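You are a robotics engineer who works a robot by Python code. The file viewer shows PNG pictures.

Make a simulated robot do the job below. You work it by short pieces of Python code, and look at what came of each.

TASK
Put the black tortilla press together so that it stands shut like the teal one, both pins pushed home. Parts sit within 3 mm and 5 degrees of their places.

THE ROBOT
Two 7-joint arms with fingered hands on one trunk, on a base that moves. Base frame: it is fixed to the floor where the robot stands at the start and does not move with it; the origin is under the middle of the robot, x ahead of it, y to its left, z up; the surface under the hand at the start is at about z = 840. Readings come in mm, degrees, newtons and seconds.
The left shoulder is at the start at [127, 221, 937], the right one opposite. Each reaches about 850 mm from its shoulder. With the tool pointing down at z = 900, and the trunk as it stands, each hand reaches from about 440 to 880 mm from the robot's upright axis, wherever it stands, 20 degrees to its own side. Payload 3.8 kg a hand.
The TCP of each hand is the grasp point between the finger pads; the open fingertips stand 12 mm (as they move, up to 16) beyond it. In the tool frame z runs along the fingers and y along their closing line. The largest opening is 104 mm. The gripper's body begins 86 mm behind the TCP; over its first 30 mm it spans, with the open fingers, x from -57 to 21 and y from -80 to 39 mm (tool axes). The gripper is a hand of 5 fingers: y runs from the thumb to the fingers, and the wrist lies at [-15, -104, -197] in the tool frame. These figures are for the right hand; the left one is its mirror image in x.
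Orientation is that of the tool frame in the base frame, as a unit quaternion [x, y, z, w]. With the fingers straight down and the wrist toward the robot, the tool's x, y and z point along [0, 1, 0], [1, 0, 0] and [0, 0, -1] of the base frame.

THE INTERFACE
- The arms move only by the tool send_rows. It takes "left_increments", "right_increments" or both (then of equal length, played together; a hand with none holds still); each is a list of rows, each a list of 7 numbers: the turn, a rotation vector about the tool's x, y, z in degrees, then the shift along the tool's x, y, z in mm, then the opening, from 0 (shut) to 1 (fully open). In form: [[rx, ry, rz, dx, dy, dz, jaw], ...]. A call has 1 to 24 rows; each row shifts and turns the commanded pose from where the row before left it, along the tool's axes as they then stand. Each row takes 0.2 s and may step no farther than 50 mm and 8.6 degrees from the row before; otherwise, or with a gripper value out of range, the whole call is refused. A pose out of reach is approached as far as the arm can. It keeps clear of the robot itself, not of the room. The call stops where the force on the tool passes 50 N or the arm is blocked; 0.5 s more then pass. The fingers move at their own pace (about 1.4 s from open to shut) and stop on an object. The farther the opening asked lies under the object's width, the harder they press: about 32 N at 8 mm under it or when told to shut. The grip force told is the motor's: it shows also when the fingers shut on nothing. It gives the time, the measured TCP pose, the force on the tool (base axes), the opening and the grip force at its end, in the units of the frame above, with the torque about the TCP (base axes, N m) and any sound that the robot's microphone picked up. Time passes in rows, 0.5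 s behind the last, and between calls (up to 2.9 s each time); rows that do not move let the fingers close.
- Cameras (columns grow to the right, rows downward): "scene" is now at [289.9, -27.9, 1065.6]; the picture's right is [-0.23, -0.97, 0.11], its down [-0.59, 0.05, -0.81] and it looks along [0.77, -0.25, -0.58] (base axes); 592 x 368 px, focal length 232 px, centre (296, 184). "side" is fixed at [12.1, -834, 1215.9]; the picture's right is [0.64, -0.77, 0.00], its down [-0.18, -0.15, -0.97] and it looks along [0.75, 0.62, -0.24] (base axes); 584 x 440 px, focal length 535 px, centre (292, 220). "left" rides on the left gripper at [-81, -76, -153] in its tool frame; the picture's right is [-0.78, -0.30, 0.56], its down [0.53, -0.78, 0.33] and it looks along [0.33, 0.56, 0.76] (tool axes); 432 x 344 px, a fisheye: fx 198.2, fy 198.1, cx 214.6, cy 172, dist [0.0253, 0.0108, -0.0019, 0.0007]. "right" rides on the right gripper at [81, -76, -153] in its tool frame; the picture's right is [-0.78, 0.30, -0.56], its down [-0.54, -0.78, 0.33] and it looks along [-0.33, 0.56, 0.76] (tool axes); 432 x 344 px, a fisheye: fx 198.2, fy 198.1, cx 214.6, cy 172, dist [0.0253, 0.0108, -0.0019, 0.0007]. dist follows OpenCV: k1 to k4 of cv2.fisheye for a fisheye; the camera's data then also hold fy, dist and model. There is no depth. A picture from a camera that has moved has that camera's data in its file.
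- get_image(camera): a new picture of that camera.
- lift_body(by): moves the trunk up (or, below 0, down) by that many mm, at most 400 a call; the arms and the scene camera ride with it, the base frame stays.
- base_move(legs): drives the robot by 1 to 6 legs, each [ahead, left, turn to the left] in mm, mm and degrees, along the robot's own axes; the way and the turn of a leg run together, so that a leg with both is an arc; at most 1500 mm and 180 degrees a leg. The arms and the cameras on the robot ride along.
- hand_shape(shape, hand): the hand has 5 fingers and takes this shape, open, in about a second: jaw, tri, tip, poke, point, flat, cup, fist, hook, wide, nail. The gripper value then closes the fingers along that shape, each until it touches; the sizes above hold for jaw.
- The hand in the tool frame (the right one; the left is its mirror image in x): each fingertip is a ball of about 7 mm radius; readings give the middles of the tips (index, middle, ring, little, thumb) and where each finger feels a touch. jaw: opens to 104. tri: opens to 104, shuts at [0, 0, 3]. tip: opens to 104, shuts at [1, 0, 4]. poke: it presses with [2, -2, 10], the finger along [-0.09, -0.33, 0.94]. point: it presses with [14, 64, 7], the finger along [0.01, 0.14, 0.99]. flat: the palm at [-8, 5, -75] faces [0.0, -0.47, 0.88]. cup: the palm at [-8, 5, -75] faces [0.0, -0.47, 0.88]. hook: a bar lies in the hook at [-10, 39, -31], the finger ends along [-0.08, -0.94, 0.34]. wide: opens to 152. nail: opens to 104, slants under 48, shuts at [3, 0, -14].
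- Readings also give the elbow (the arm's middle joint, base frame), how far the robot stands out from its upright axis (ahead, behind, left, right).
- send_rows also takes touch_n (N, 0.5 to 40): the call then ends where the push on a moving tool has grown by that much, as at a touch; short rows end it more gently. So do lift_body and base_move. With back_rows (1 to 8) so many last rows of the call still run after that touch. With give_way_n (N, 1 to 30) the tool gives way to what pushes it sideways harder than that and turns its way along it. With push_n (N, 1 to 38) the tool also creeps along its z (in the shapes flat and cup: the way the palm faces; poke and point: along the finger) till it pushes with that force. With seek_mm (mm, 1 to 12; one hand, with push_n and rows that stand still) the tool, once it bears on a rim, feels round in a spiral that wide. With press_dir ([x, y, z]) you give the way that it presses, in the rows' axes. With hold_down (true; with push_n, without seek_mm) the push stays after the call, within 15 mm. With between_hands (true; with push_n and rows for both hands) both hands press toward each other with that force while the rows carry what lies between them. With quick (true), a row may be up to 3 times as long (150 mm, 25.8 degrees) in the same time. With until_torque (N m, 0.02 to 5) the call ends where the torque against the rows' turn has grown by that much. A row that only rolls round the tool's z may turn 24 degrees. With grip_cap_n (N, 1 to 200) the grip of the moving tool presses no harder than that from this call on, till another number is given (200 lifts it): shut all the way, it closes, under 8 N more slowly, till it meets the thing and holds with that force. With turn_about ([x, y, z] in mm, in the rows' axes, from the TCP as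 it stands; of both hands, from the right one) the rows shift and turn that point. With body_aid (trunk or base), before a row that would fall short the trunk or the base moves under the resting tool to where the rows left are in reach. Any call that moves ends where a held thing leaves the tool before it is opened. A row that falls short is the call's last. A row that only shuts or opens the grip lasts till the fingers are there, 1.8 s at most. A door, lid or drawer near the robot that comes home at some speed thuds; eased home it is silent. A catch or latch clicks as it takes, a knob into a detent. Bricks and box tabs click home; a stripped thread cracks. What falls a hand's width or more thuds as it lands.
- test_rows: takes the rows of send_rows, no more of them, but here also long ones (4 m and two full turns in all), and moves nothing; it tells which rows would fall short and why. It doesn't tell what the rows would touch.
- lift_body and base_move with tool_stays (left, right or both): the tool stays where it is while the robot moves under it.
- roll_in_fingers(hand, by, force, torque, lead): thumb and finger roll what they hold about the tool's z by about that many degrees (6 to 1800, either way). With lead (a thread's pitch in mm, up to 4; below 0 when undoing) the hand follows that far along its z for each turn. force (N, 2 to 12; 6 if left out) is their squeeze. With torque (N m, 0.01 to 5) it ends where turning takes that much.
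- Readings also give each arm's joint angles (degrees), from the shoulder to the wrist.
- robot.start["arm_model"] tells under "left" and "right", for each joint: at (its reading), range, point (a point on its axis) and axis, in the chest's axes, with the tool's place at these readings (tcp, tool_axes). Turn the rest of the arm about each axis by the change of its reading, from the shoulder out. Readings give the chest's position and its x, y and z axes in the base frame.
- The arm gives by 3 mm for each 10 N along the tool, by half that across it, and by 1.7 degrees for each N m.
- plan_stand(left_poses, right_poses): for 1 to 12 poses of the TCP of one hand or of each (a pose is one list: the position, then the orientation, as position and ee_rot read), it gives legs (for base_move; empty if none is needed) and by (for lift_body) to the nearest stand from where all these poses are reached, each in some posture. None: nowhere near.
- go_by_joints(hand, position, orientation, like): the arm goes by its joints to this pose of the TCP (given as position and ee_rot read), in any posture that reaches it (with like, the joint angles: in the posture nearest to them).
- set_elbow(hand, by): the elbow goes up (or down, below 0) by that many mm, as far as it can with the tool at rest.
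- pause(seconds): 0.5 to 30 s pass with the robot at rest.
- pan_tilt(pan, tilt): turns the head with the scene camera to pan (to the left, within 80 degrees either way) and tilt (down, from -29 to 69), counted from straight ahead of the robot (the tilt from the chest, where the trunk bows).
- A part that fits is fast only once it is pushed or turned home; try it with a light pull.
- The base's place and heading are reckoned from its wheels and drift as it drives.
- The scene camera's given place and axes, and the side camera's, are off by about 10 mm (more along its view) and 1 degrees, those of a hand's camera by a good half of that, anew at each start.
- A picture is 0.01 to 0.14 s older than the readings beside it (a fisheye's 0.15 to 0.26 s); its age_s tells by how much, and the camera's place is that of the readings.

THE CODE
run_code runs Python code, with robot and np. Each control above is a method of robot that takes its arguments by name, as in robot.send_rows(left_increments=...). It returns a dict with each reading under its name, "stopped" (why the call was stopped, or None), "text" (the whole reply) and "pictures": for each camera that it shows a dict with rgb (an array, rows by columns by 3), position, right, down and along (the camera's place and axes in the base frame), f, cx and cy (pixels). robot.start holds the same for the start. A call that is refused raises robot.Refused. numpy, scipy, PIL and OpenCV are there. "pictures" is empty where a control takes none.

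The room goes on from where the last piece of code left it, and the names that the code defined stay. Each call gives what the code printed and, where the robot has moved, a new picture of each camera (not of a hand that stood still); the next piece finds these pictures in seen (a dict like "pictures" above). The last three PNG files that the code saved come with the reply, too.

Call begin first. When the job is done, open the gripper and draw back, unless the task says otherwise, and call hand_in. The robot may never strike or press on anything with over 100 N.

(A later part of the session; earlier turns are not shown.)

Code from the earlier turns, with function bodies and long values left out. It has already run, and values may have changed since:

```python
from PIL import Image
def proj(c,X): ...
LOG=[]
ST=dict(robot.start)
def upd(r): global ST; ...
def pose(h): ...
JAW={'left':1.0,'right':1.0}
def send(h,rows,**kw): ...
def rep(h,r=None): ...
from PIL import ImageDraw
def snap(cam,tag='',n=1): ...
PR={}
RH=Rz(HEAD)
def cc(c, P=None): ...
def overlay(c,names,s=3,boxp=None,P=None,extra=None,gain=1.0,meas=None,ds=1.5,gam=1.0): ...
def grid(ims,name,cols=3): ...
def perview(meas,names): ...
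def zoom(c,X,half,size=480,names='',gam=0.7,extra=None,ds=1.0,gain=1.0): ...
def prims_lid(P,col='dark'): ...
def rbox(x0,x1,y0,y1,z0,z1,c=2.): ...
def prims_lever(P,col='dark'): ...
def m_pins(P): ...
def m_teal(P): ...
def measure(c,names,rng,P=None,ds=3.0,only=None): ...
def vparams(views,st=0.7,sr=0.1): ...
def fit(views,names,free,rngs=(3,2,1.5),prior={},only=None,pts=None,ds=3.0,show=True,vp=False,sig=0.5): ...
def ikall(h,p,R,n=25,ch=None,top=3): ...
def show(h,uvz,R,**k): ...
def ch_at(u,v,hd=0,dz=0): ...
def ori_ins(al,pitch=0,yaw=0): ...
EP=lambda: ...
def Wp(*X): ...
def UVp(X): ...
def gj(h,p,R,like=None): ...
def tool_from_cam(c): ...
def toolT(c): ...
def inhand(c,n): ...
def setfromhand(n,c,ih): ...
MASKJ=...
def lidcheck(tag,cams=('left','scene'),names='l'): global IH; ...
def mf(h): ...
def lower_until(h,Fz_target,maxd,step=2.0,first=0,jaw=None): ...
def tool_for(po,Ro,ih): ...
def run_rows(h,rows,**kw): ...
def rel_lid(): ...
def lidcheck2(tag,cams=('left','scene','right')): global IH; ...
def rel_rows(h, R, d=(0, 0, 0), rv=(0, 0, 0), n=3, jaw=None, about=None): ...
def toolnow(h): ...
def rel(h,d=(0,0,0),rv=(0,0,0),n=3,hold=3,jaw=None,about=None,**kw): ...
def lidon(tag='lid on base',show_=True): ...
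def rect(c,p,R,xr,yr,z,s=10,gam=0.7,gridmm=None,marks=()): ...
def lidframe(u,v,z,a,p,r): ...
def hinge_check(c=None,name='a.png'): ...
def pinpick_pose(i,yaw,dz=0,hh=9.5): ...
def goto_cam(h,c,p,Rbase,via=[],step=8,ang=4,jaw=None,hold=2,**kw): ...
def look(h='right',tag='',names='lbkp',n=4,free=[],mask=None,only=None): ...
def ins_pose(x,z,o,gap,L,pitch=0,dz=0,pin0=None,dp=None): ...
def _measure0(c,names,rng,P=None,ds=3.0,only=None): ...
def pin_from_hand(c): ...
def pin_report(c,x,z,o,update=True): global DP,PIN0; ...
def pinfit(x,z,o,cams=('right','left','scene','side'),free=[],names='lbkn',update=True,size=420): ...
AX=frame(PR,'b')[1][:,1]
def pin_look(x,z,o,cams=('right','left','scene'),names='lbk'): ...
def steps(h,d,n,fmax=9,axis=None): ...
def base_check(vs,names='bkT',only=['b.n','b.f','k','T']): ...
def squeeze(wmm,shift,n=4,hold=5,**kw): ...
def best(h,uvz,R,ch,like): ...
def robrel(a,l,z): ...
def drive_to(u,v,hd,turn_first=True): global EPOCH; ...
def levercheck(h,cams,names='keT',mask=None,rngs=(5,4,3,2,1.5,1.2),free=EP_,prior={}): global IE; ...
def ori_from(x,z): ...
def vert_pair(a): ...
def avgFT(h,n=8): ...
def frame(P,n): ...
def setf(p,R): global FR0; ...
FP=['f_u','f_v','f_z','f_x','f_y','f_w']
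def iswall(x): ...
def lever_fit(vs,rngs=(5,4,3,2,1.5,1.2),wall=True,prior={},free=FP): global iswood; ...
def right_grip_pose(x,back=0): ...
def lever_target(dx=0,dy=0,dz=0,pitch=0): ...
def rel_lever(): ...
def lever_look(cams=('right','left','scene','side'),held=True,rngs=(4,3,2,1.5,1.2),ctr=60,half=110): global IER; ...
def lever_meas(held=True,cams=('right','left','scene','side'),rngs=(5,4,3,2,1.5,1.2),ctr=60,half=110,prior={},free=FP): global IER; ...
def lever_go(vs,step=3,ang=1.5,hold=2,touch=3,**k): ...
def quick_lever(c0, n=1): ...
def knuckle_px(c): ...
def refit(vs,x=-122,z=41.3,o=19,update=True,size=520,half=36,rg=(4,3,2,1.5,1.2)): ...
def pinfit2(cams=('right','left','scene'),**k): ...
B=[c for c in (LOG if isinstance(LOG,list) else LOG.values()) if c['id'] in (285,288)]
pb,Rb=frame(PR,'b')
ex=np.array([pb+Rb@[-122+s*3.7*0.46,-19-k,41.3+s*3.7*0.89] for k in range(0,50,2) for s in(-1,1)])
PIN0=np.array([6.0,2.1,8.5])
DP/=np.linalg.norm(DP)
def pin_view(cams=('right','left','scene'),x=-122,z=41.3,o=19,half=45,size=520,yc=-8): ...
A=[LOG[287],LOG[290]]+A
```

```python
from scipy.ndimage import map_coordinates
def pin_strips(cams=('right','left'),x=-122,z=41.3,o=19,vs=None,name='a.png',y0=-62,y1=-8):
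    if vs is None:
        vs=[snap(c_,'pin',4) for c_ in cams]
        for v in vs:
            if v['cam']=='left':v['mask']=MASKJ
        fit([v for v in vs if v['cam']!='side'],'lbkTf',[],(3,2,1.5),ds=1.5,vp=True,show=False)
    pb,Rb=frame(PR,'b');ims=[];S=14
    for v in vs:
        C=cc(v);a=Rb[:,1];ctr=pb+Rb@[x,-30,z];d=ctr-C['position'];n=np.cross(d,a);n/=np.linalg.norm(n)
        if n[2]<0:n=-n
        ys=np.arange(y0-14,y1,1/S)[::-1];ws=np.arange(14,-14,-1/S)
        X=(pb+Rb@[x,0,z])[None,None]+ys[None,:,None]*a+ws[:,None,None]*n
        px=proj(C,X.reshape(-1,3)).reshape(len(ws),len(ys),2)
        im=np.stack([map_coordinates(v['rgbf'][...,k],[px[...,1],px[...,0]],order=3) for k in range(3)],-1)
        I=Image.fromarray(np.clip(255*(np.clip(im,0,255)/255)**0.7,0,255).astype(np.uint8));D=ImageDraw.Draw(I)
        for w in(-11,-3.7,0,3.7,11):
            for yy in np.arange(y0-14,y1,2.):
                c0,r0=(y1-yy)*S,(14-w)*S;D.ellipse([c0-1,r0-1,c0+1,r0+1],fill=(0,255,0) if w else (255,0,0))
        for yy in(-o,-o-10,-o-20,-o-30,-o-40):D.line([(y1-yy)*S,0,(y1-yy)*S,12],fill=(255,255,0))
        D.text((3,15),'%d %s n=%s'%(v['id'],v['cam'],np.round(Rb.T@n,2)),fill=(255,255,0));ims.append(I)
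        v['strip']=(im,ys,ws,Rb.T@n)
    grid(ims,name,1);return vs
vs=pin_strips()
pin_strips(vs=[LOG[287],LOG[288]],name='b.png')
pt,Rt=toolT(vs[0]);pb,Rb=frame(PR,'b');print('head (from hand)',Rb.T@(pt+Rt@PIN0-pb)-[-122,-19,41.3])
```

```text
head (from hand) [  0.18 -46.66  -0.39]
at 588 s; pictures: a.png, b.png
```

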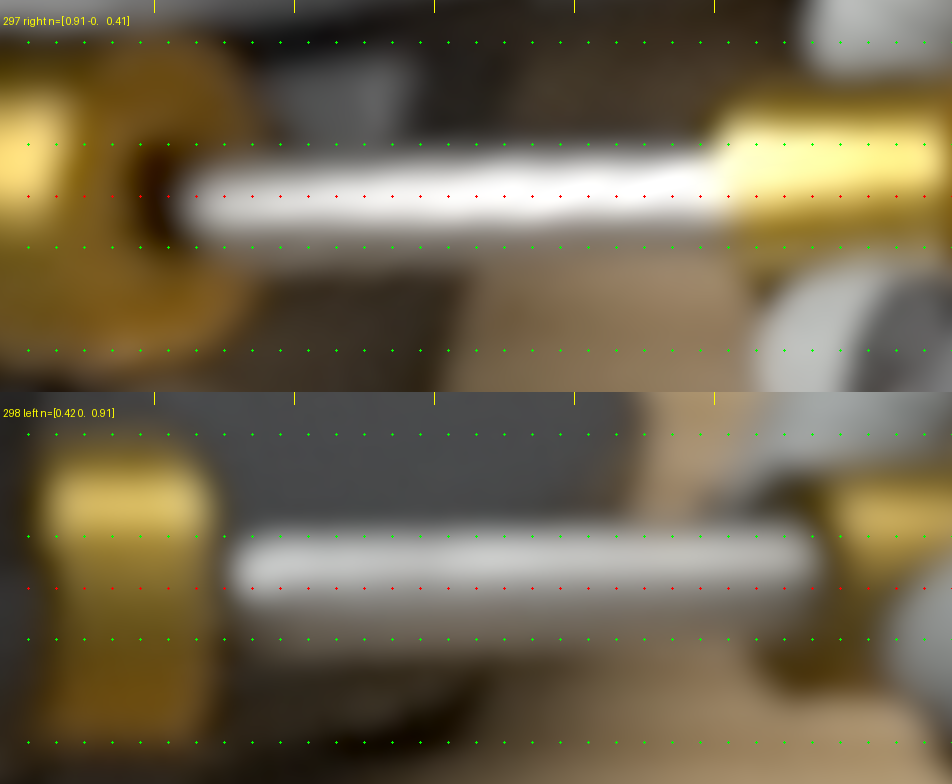

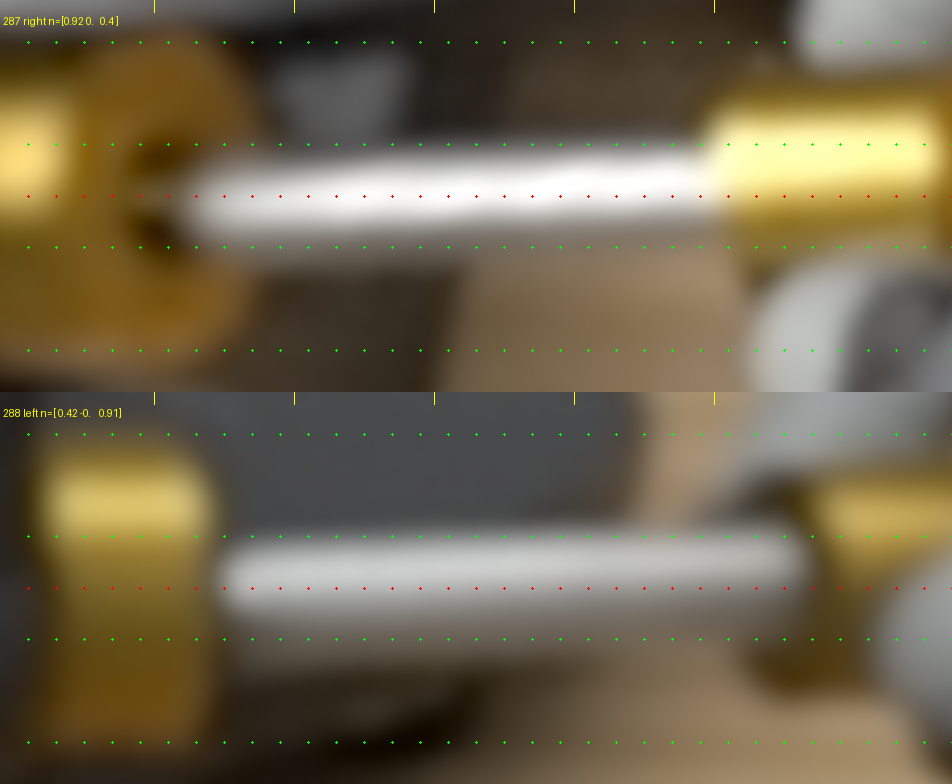

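```python
r=rel('right',RH@(np.array([1.3,0,-0.8])+np.array(AX)*3.3),n=2,hold=2)
vs=pin_strips()
pt,Rt=toolT(vs[0]);pb,Rb=frame(PR,'b');print('head (from hand)',Rb.T@(pt+Rt@PIN0-pb)-[-122,-19,41.3]);print(ST['right_fingertips'][0],ST['right_fingertips'][4])
```

```text
right uvz [ 496.58 -189.14  883.1 ] F [ 1.09 -0.26 -1.2 ] T [ 0.06  0.01 -0.02] w 14.6 g 15.7 q [ 84.  88. -92. 112. 110. -20.  28.] | stop: None
    left_mean force [0.41, 0.04, 0.29]
    right_mean force [0.32, 0.13, 0.21]
    right_touch [[2.2, 9.9, 2.9], None, None, None, [1.0, -6.7, 2.5]]
    right joints allow a turn about the tool's z of [0.0, 0.0]
head (from hand) [  2.5  -43.98  -0.95]
[1.7, 14.6, 2.5] [1.3, -12.0, 3.0]
at 589 s; pictures: scene, side, a.png
```

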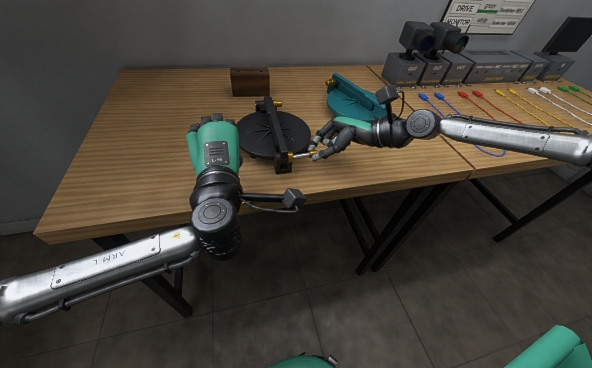

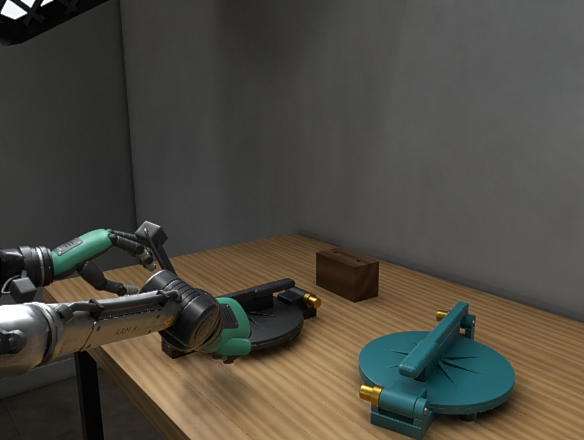

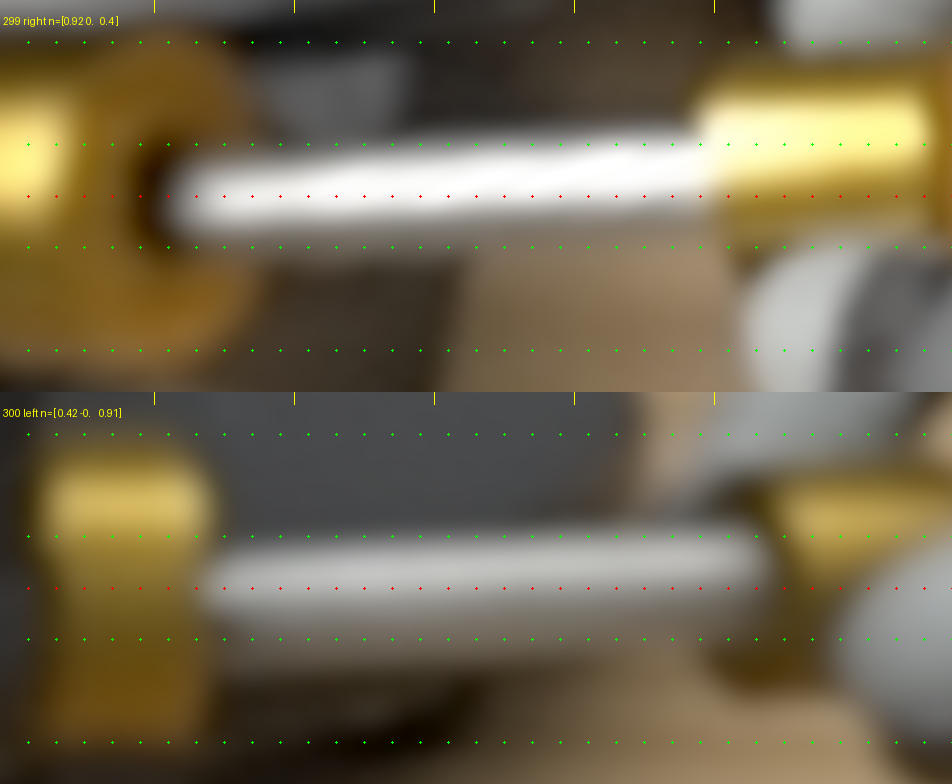

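```python
Rn=toolnow('right')[1]
rows=rel_rows('right',Rn,RH@np.array([0.2,0,1.0]),(0,0,0),1,None,None)+rel_rows('right',Rn,RH@(np.array(AX)*6.5),(0,0,0),3,None,None)+[[0,0,0,0,0,0,0.0]]*3
r=run_rows('right',rows,touch_n=3.5)
vs=pin_strips()
pt,Rt=toolT(vs[0]);pb,Rb=frame(PR,'b');print('head (from hand)',Rb.T@(pt+Rt@PIN0-pb)-[-122,-19,41.3]);print(ST['right_fingertips'][0],ST['right_fingertips'][4])
```

```text
right uvz [ 497.32 -179.94  885.  ] F [-0.27 -0.16 -0.2 ] T [-0.    0.01  0.  ] w 14.6 g 16.0 q [ 84.  87. -92. 112. 107. -20.  31.] | stop: None
    left_mean force [-0.15, -0.2, -0.11]
    right_mean force [0.1, 0.21, -0.24]
    right_touch [[2.1, 10.4, 3.3], None, None, None, [1.0, -7.1, 3.0]]
    right joints allow a turn about the tool's z of [0.0, 0.0]
head (from hand) [  4.19 -36.32  -0.03]
[1.7, 14.6, 2.5] [1.3, -12.0, 3.0]
at 590 s; pictures: scene, right, side, a.png
```

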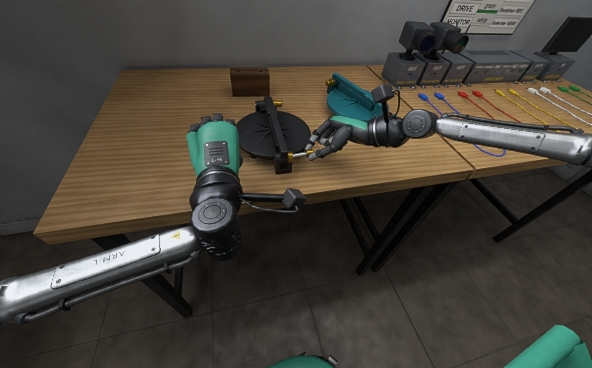

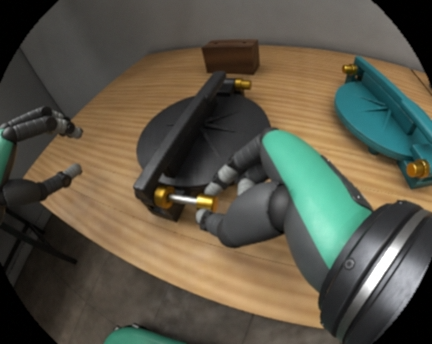

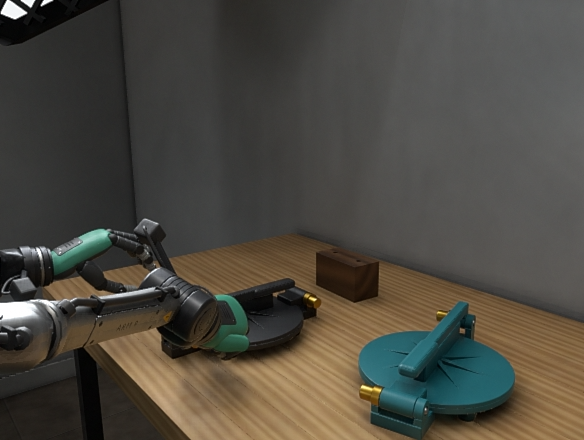

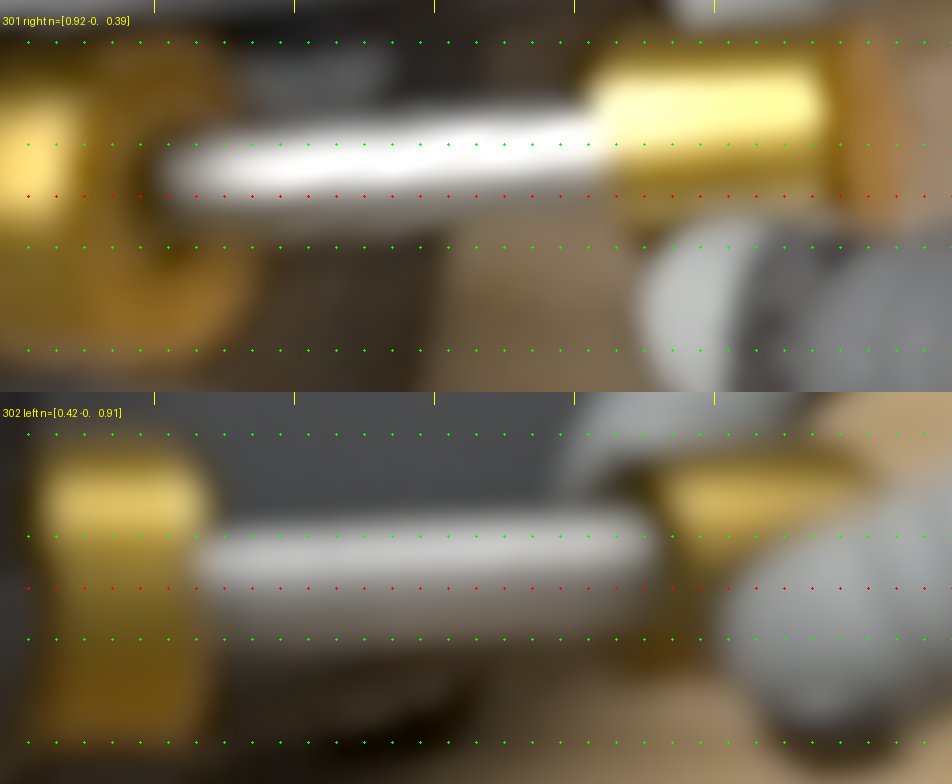

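```python
r=rel('right',RH@(np.array([-3.2,0,0.2])+np.array(AX)*3.0),n=3,hold=3,touch_n=3.5)
vs=pin_strips()
def headpos(v):
    pt,Rt=toolT(v);pb,Rb=frame(PR,'b');print('head (from hand)',Rb.T@(pt+Rt@PIN0-pb)-[-122,-19,41.3],ST['right_fingertips'][0],ST['right_fingertips'][4])
headpos(vs[0])
```

```text
right uvz [ 495.58 -177.26  884.8 ] F [-0.2  -0.46 -0.3 ] T [0.   0.   0.03] w 14.1 g 16.1 q [ 84.  87. -92. 113. 105. -20.  33.] | stop: None
    left_mean force [-0.38, -0.2, -0.07]
    right_mean force [0.37, 0.25, -0.53]
    right_touch [[0.6, 10.9, 3.5], None, None, None, [0.9, -7.6, 3.3]]
    right joints allow a turn about the tool's z of [0.0, 0.0]
head (from hand) [  1.8  -33.1   -0.15] [1.3, 14.9, 3.7] [1.8, -12.1, 3.0]
at 592 s; pictures: scene, right, side, a.png
```

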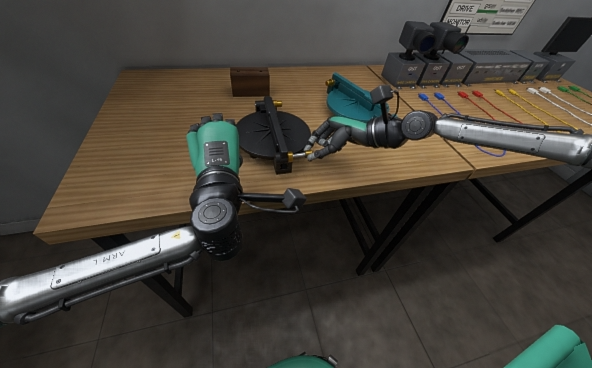

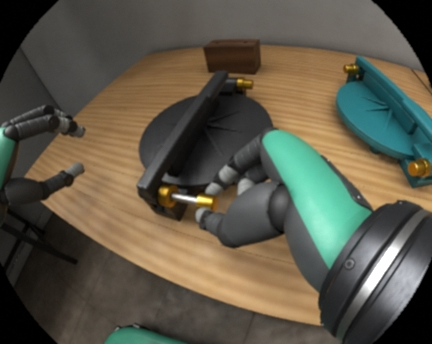

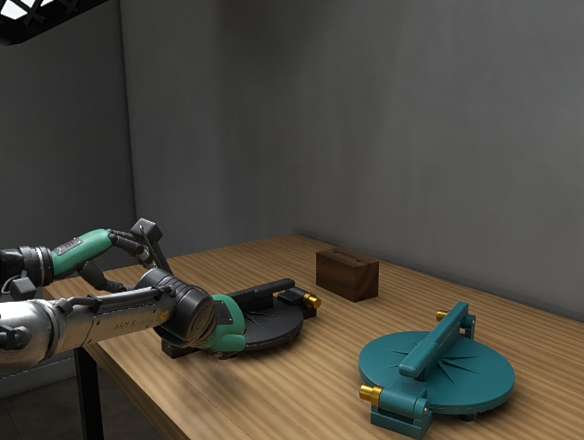

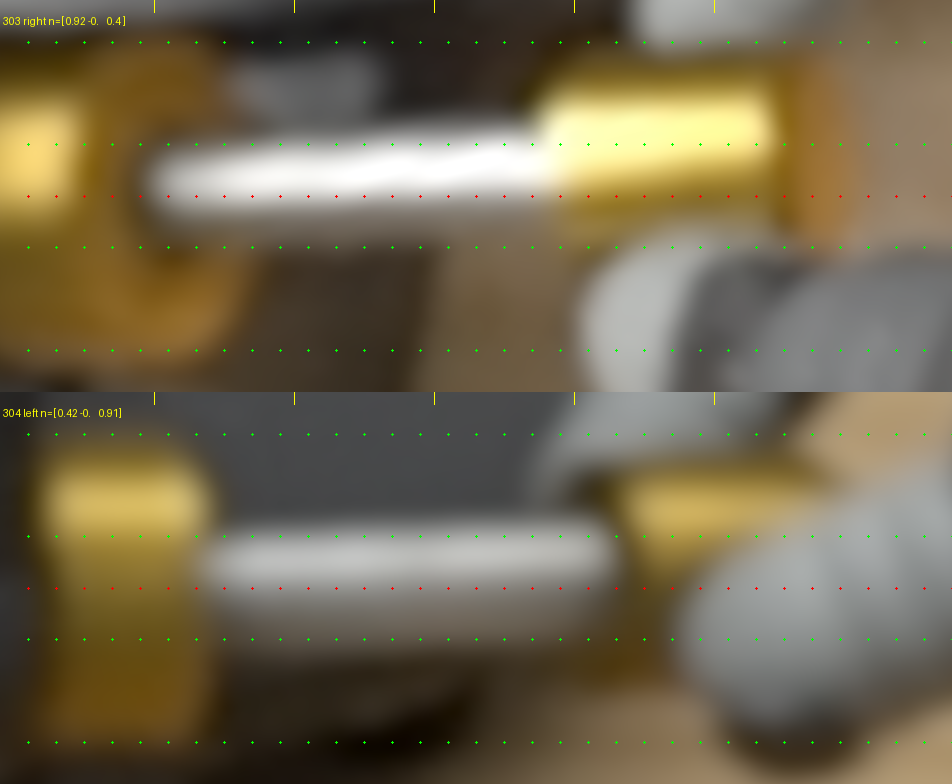

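```python
r=steps('right',RH@(np.array([-1.5,0,0.0])+np.array(AX)*1.5),1,fmax=4)
r=steps('right',RH@(np.array(AX)*2.0),5,fmax=3.5)
vs=pin_strips();headpos(vs[0])
```

```text
0 [ 491.04 -177.05  885.8 ] [ 0.03  0.14 -0.62] [ 0.05 -0.02 -0.02] 13.9 None
0 [ 491.21 -174.65  886.  ] [ 0.5  -0.05 -0.61] [-0.01 -0.02 -0.06] 14.4 None
1 [ 491.04 -174.38  884.5 ] [ 0.23 -0.36 -0.41] [ 0.02 -0.01 -0.02] 14.3 None
2 [ 491.45 -173.47  884.1 ] [ 0.61 -2.41 -0.25] [ 0.    0.   -0.04] 14.2 None
3 [ 491.7  -173.21  884.5 ] [ 0.72 -3.62 -0.4 ] [ 0.02 -0.01 -0.03] 14.2 None
head (from hand) [  2.09 -27.01   0.01] [0.3, 14.7, 4.3] [-0.8, -11.8, 2.0]
at 597 s; pictures: scene, right, side, a.png
```

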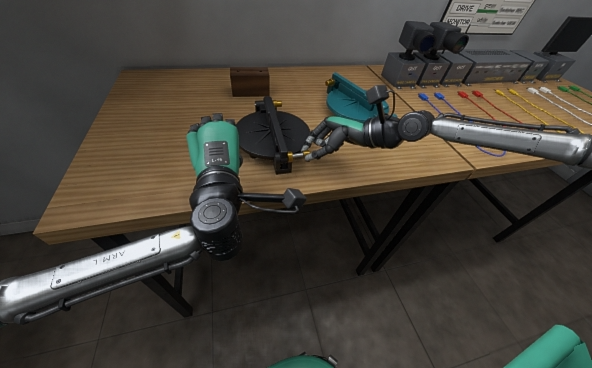

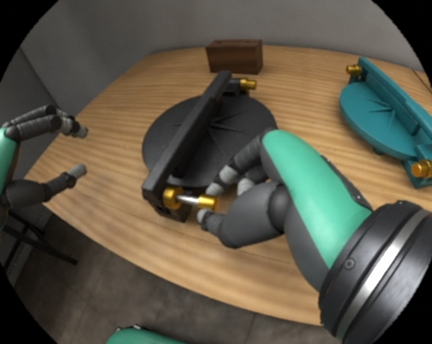

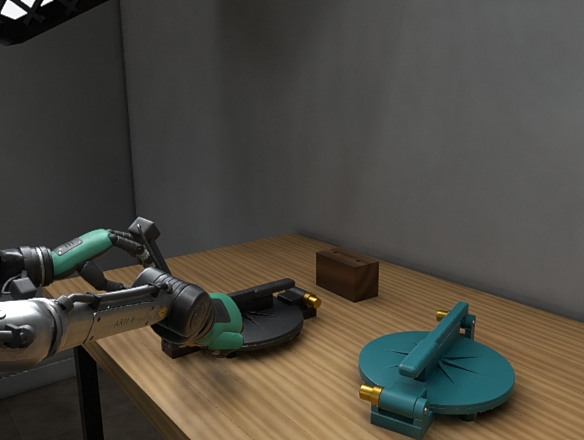

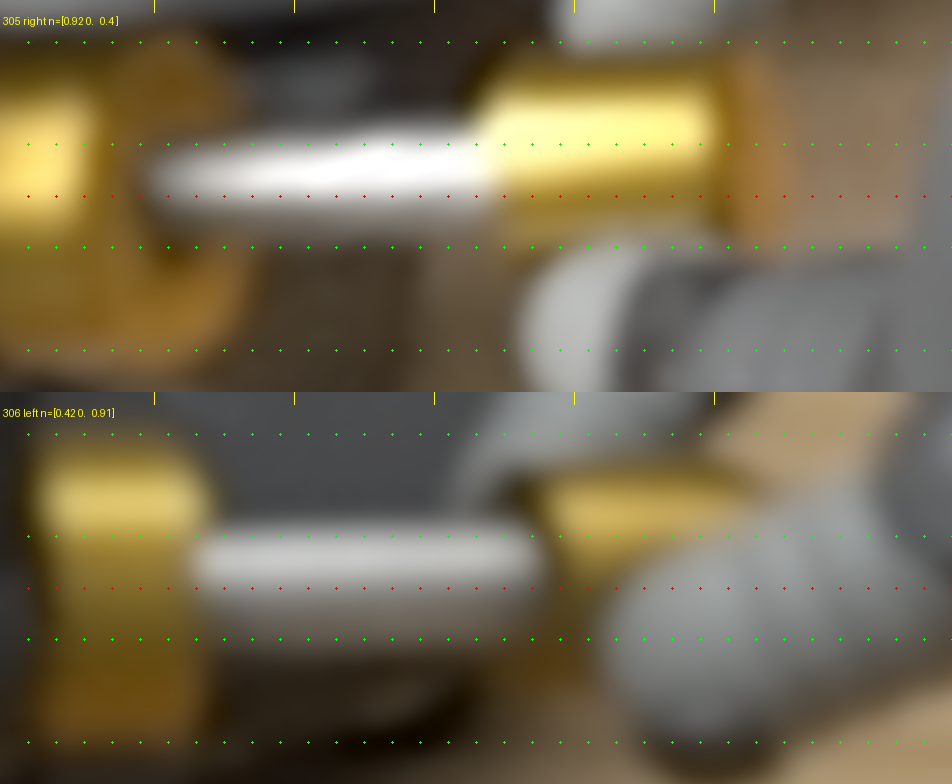

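```python
def lever_now(cams=('right','left','scene'),half=60,ctr=10):
    vs=[snap(c_,'lev',4) for c_ in cams]
    for v in vs:
        if v['cam']=='left':v['mask']=MASKJ
    fit([v for v in vs if v['cam']!='side'],'lbkTf',[],(3,2,1.5),ds=1.5,vp=True,show=False,only=['b.','k.','l.','T.'])
    meas=fit(vs,'fbl',[k for k in FP if k not in('f_x',)],(3,2,1.5,1.2),ds=1.0,only=['f.']);perview(meas,'fbl');rel_lever()
    pe,Re=frame(PR,'f');grid([zoom(v,pe+Re@[ctr,0,10],half,520,'f') for v in vs]+[zoom(v,pe+Re@[ctr,0,10],half,520,'',gam=0.5) for v in vs],'a.png',len(vs));return vs
vs=lever_now()
grid([overlay(c,'',8,(305,150,385,230),gam=0.45) for c in (LOG[288],LOG[304],LOG[306])],'b.png',3)
```

```text
n 92 mad 0.097
f_u=493.21(0.44)  f_v=-118.06(0.36)  f_z=882.50(0.40)  f_y=-0.17(0.16)  f_w=-0.30(0.14)
{(307, 'right'): (67, 0.07), (308, 'left'): (13, 0.26), (309, 'scene'): (12, 0.25)}
LEVER hole off [ 0.4  -0.72 -0.  ] rot [-0.03  0.23 -0.22] end y -1.6
at 597 s; pictures: a.png, b.png
```

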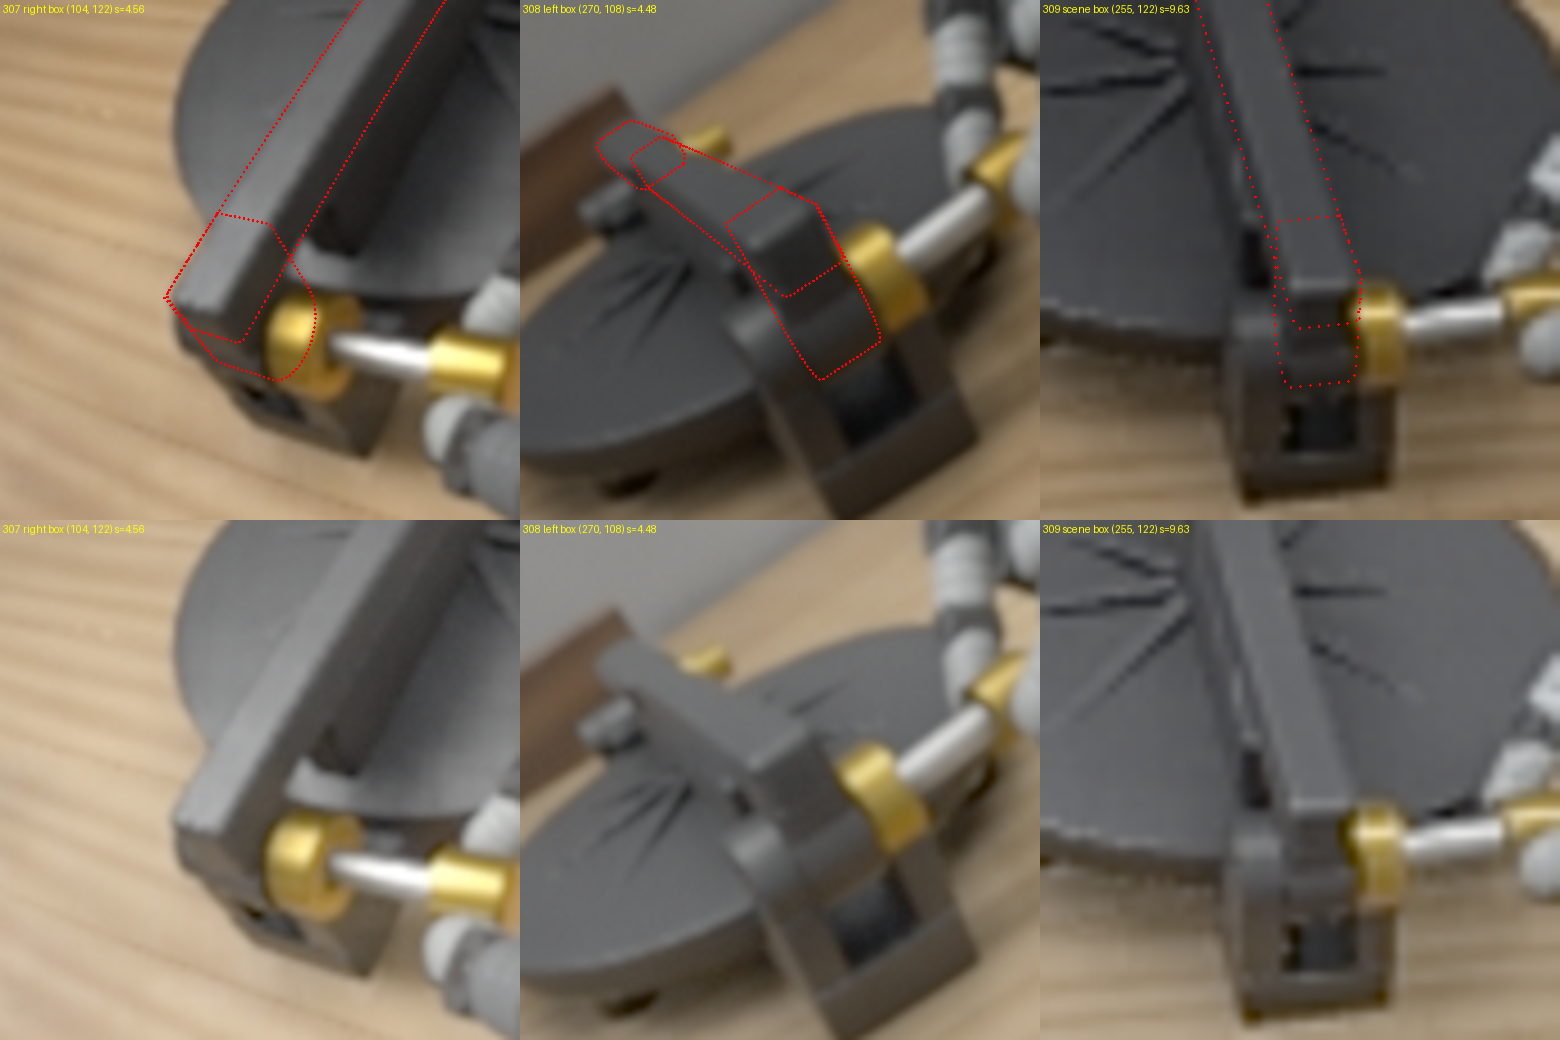

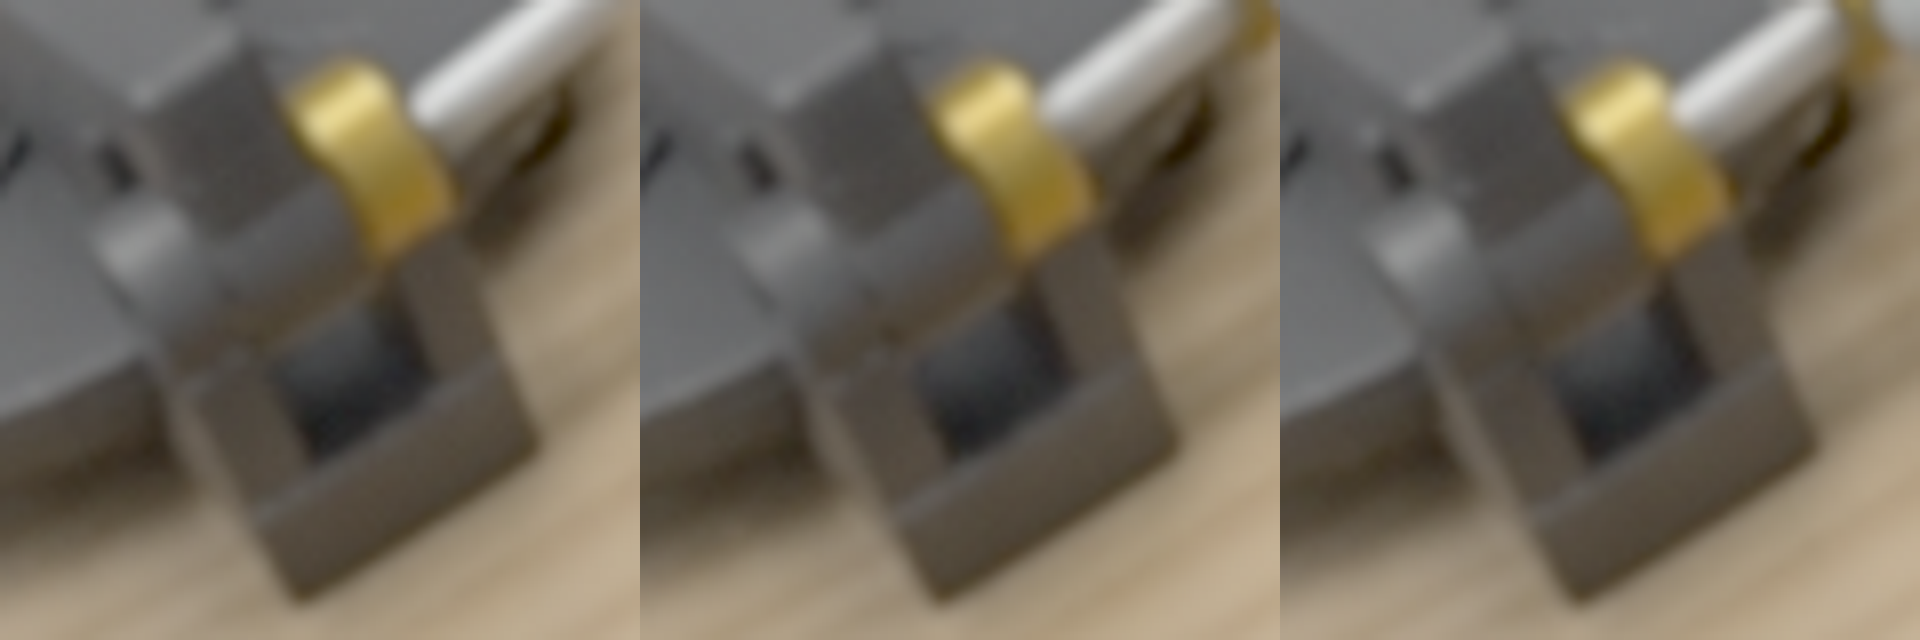

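```python
def probe(ds,hold=3):
    for d in ds:
        rows=rel_rows('right',toolnow('right')[1],RH@np.array(d,float),n=1)+[[0,0,0,0,0,0,JAW['right']]]*hold
        r=send('right',rows);F=mf('right');print(d,UVp(pose('right')[0]),F,ST['right_width'],r['stopped'],r.get('heard'))
        if abs(F[1])<1.2 or np.linalg.norm(F)>6.5 or r['stopped']:break
probe([(-1.5,0,0),(-1.5,0,0),(0,0,1.5),(0,0,-3),(0,0,1.5)])
vs=pin_strips();headpos(vs[0])
```

```text
(-1.5, 0, 0) [ 490.25 -172.72  885.6 ] [ 1.1  -4.32 -0.32] 14.2 None None
(-1.5, 0, 0) [ 489.07 -173.4   884.4 ] [ 1.88 -4.67 -0.28] 14.2 None None
(0, 0, 1.5) [ 490.69 -173.75  886.1 ] [ 1.83 -5.42 -0.32] 14.2 None None
(0, 0, -3) [ 490.66 -171.8   883.2 ] [ 1.73 -5.87 -0.13] 14.2 None None
(0, 0, 1.5) [ 490.49 -172.87  883.4 ] [ 1.91 -4.99 -0.26] 14.2 None None
head (from hand) [ -0.18 -26.53  -0.84] [0.3, 14.7, 4.3] [-1.0, -11.5, 3.1]
at 602 s; pictures: scene, side, a.png
```

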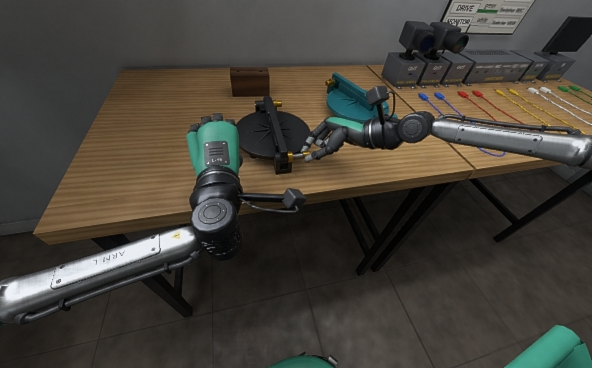

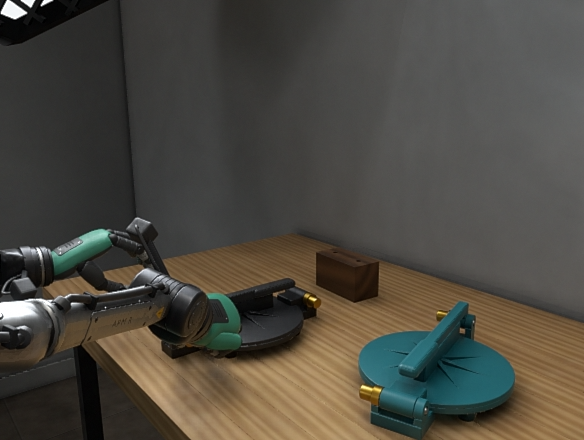

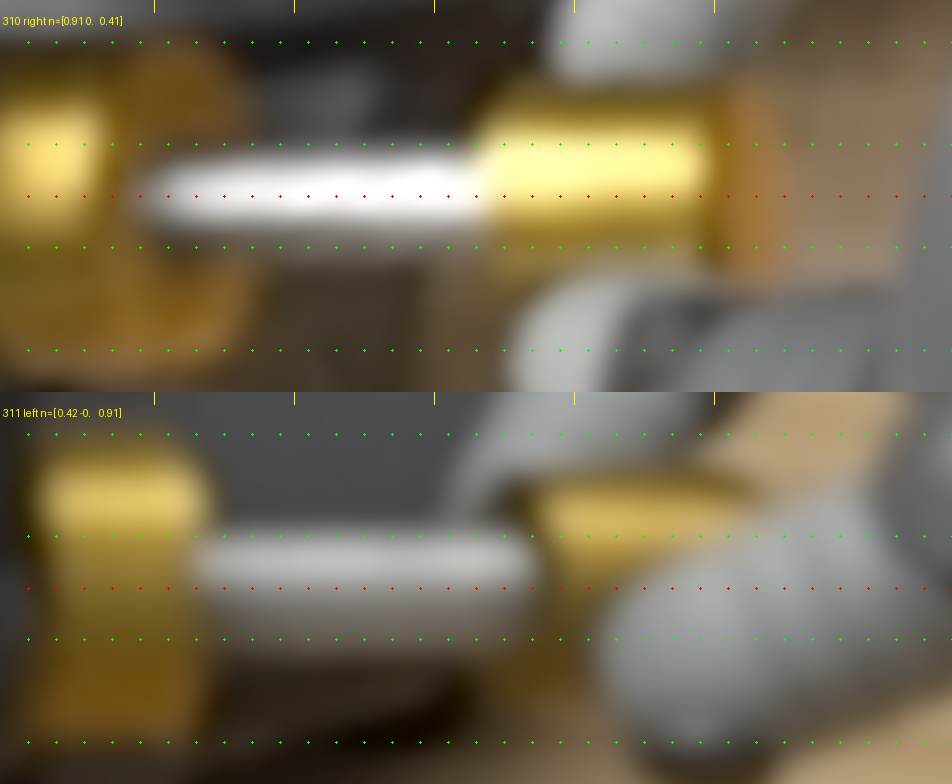

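```python
r=rel('right',RH@(np.array(AX)*-5.0+[0.5,0,0.5]),n=2,hold=3)
r=rel('right',rv=[0,0,-4.],n=3,hold=4)
vs=pin_strips();headpos(vs[0])
```

```text
right uvz [ 492.24 -172.59  886.  ] F [ 1.84  1.35 -0.8 ] T [-0.01  0.02 -0.11] w 14.1 g 15.9 q [ 84.  87. -92. 114. 101. -20.  37.] | stop: None
    left_mean force [-0.19, 0.09, -0.04]
    right_mean force [2.34, -0.19, -0.85]
    right_touch [[1.0, 10.8, 3.8], None, None, None, [-0.3, -7.1, 2.5]]
    right joints allow a turn about the tool's z of [0.0, 0.0]
right uvz [ 491.7  -172.92  885.7 ] F [ 0.94 -0.5  -0.3 ] T [ 0.07  0.03 -0.03] w 14.1 g 16.1 q [ 84.  88. -92. 117.  87. -18.  53.] | stop: None
    left_mean force [-0.03, -0.28, 0.08]
    right_mean force [0.39, 0.03, -0.07]
    right_touch [[1.2, 11.4, 2.6], None, None, None, [0.4, -6.8, 2.9]]
    right joints allow a turn about the tool's z of [170.0, 0.0]
head (from hand) [ -1.18 -29.43   0.16] [0.3, 14.7, 4.3] [-0.4, -12.5, 1.9]
at 604 s; pictures: scene, right, side, a.png
```

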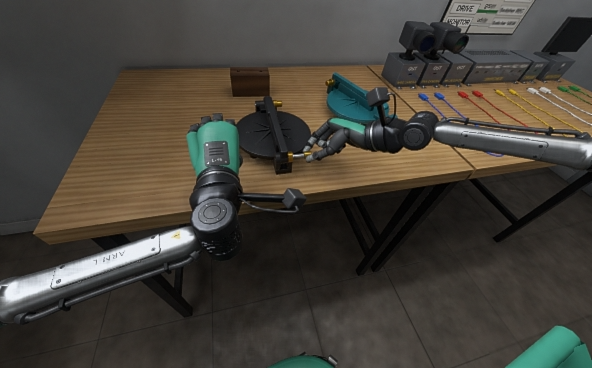

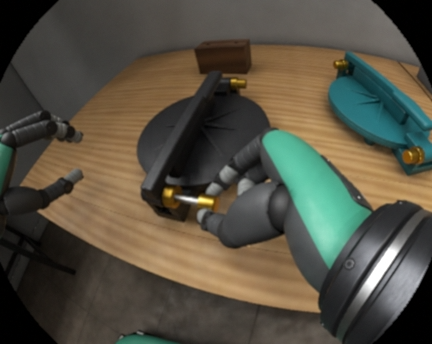

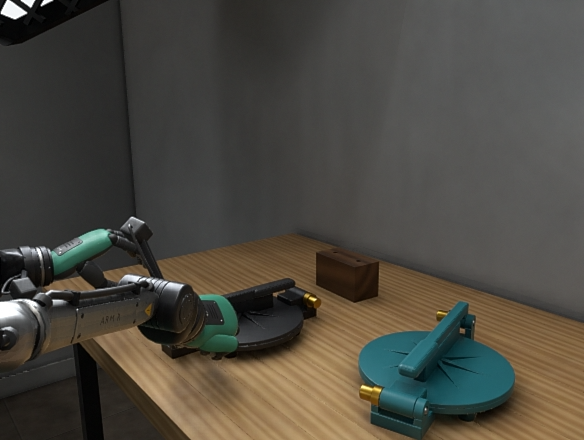

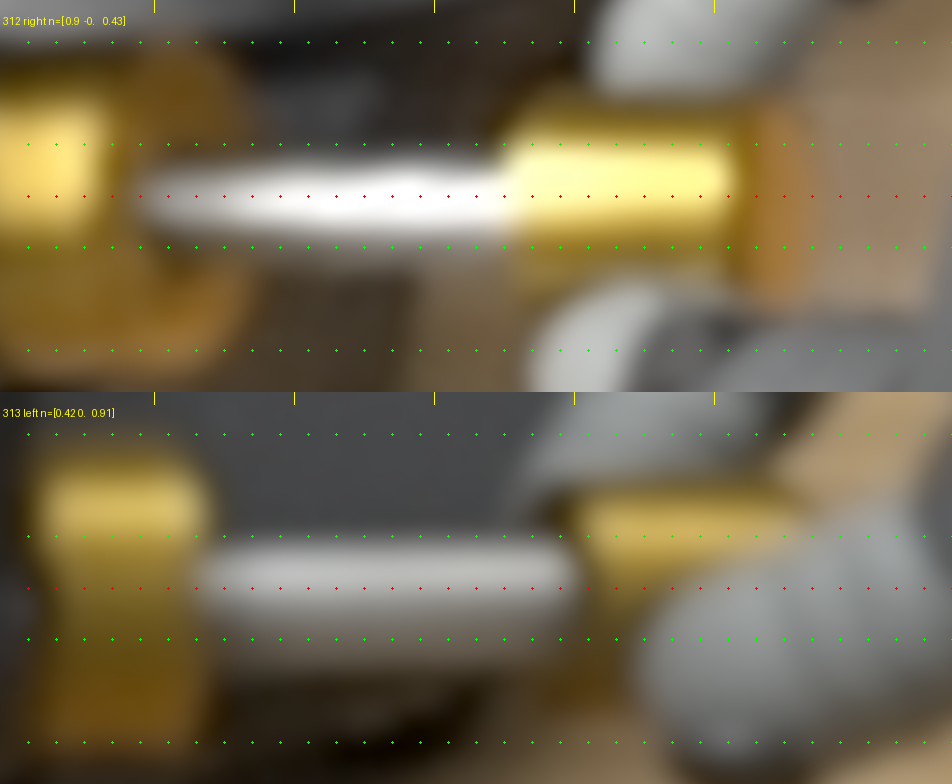

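```python
r=steps('right',RH@np.array([1.2,0,0.3]),1,fmax=4)
r=steps('right',RH@(np.array(AX)*1.8),6,fmax=3.5)
vs=pin_strips();headpos(vs[0])
```

```text
0 [ 488.4  -174.48  884.8 ] [ 0.38  0.17 -0.47] [ 0.01  0.03 -0.02] 14.1 None
0 [ 491.03 -173.87  884.8 ] [ 0.55 -0.09 -0.03] [ 0.06 -0.02  0.  ] 14.1 None
1 [ 490.14 -172.23  885.7 ] [ 0.7  -2.09 -0.09] [-0.02 -0.   -0.04] 14.5 None
2 [ 491.52 -169.76  885.3 ] [ 0.37 -4.04 -0.34] [-0.02  0.01 -0.08] 14.4 None
head (from hand) [  1.92 -26.05  -0.37] [1.5, 13.7, 4.2] [-0.6, -12.1, 2.0]
at 609 s; pictures: scene, right, side, a.png
```

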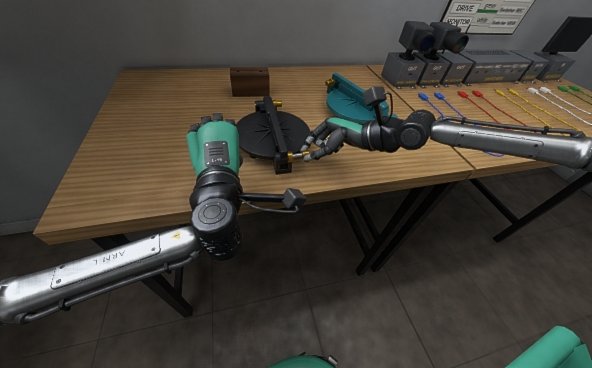

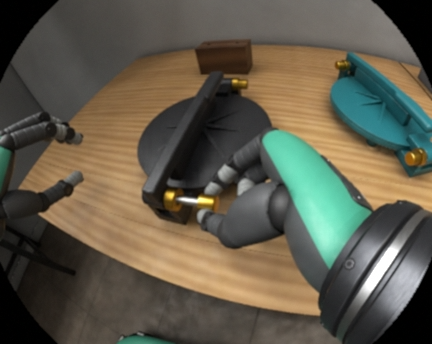

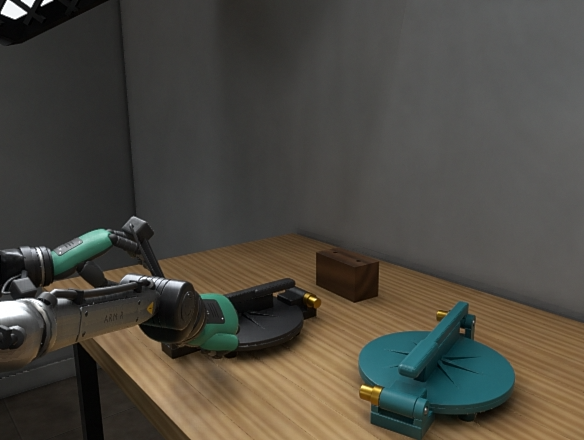

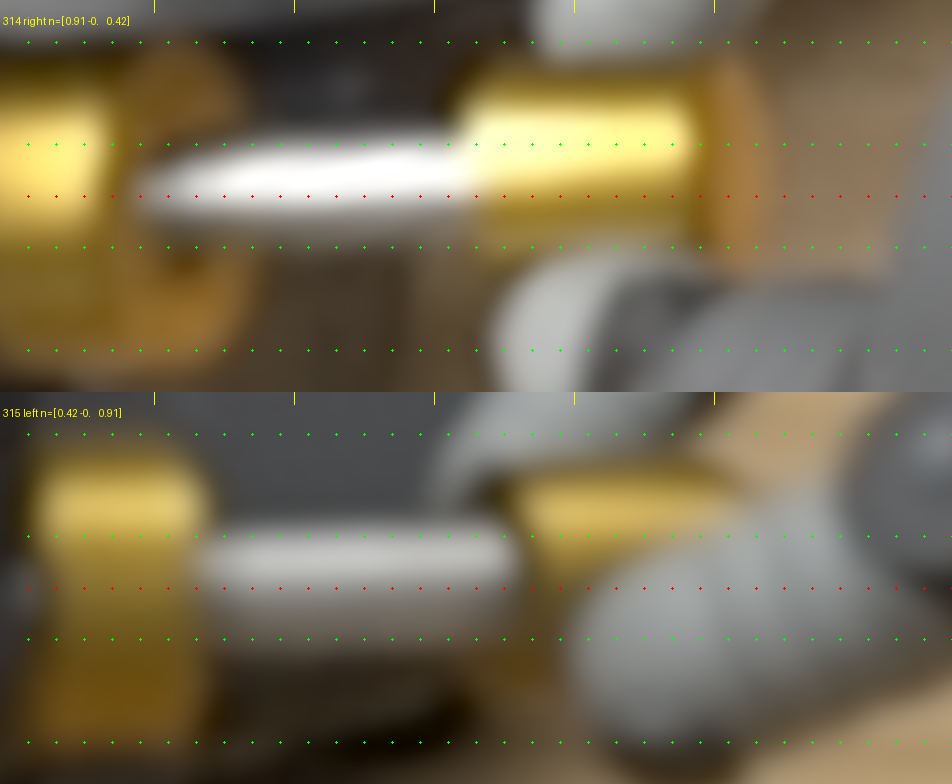

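```python
def wiggle(rad=2.5,F=5.5,turns=2,npt=8,c0=(0,0)):
    Rt=toolnow('right')[1];pb,Rb=frame(PR,'b');pts=[np.zeros(3)]
    cen=Rb@[c0[0],0,c0[1]]
    for i in range(turns*npt+1):
        a=-np.pi/2+2*np.pi*i/npt;pts.append(cen+Rb@[rad*np.cos(a),0,rad*np.sin(a)])
    pts.append(cen)
    rows=[[0,0,0,*map(float,Rt.T@(b-a)),0.0] for a,b in zip(pts[:-1],pts[1:])]+[[0,0,0,0,0,0,0.0]]*4
    r=send('right',rows,push_n=F,press_dir=[float(x) for x in Rt.T@Rb[:,1]]);rep('right',r);print(r.get('heard'));return r
r=wiggle(2.5,5.5,2,8,(-1,-0.5))
vs=pin_strips();headpos(vs[0])
```

```text
right uvz [ 493.77 -163.21  884.5 ] F [ 0.35 -6.39 -0.9 ] T [-0.02 -0.03  0.  ] w 14.3 g 15.6 q [ 83.  87. -91. 117.  82. -19.  58.] | stop: None
    left_mean force [0.29, 0.0, 0.24]
    right_mean force [-1.16, -4.62, -1.42]
    right_touch [[1.4, 9.7, 3.4], None, None, None, [1.5, -6.5, 2.8]]
    right joints allow a turn about the tool's z of [170.0, 0.0]
None
head (from hand) [  0.6  -19.98  -1.05] [1.5, 13.7, 4.2] [1.3, -11.5, 3.1]
at 613 s; pictures: scene, right, side, a.png
```

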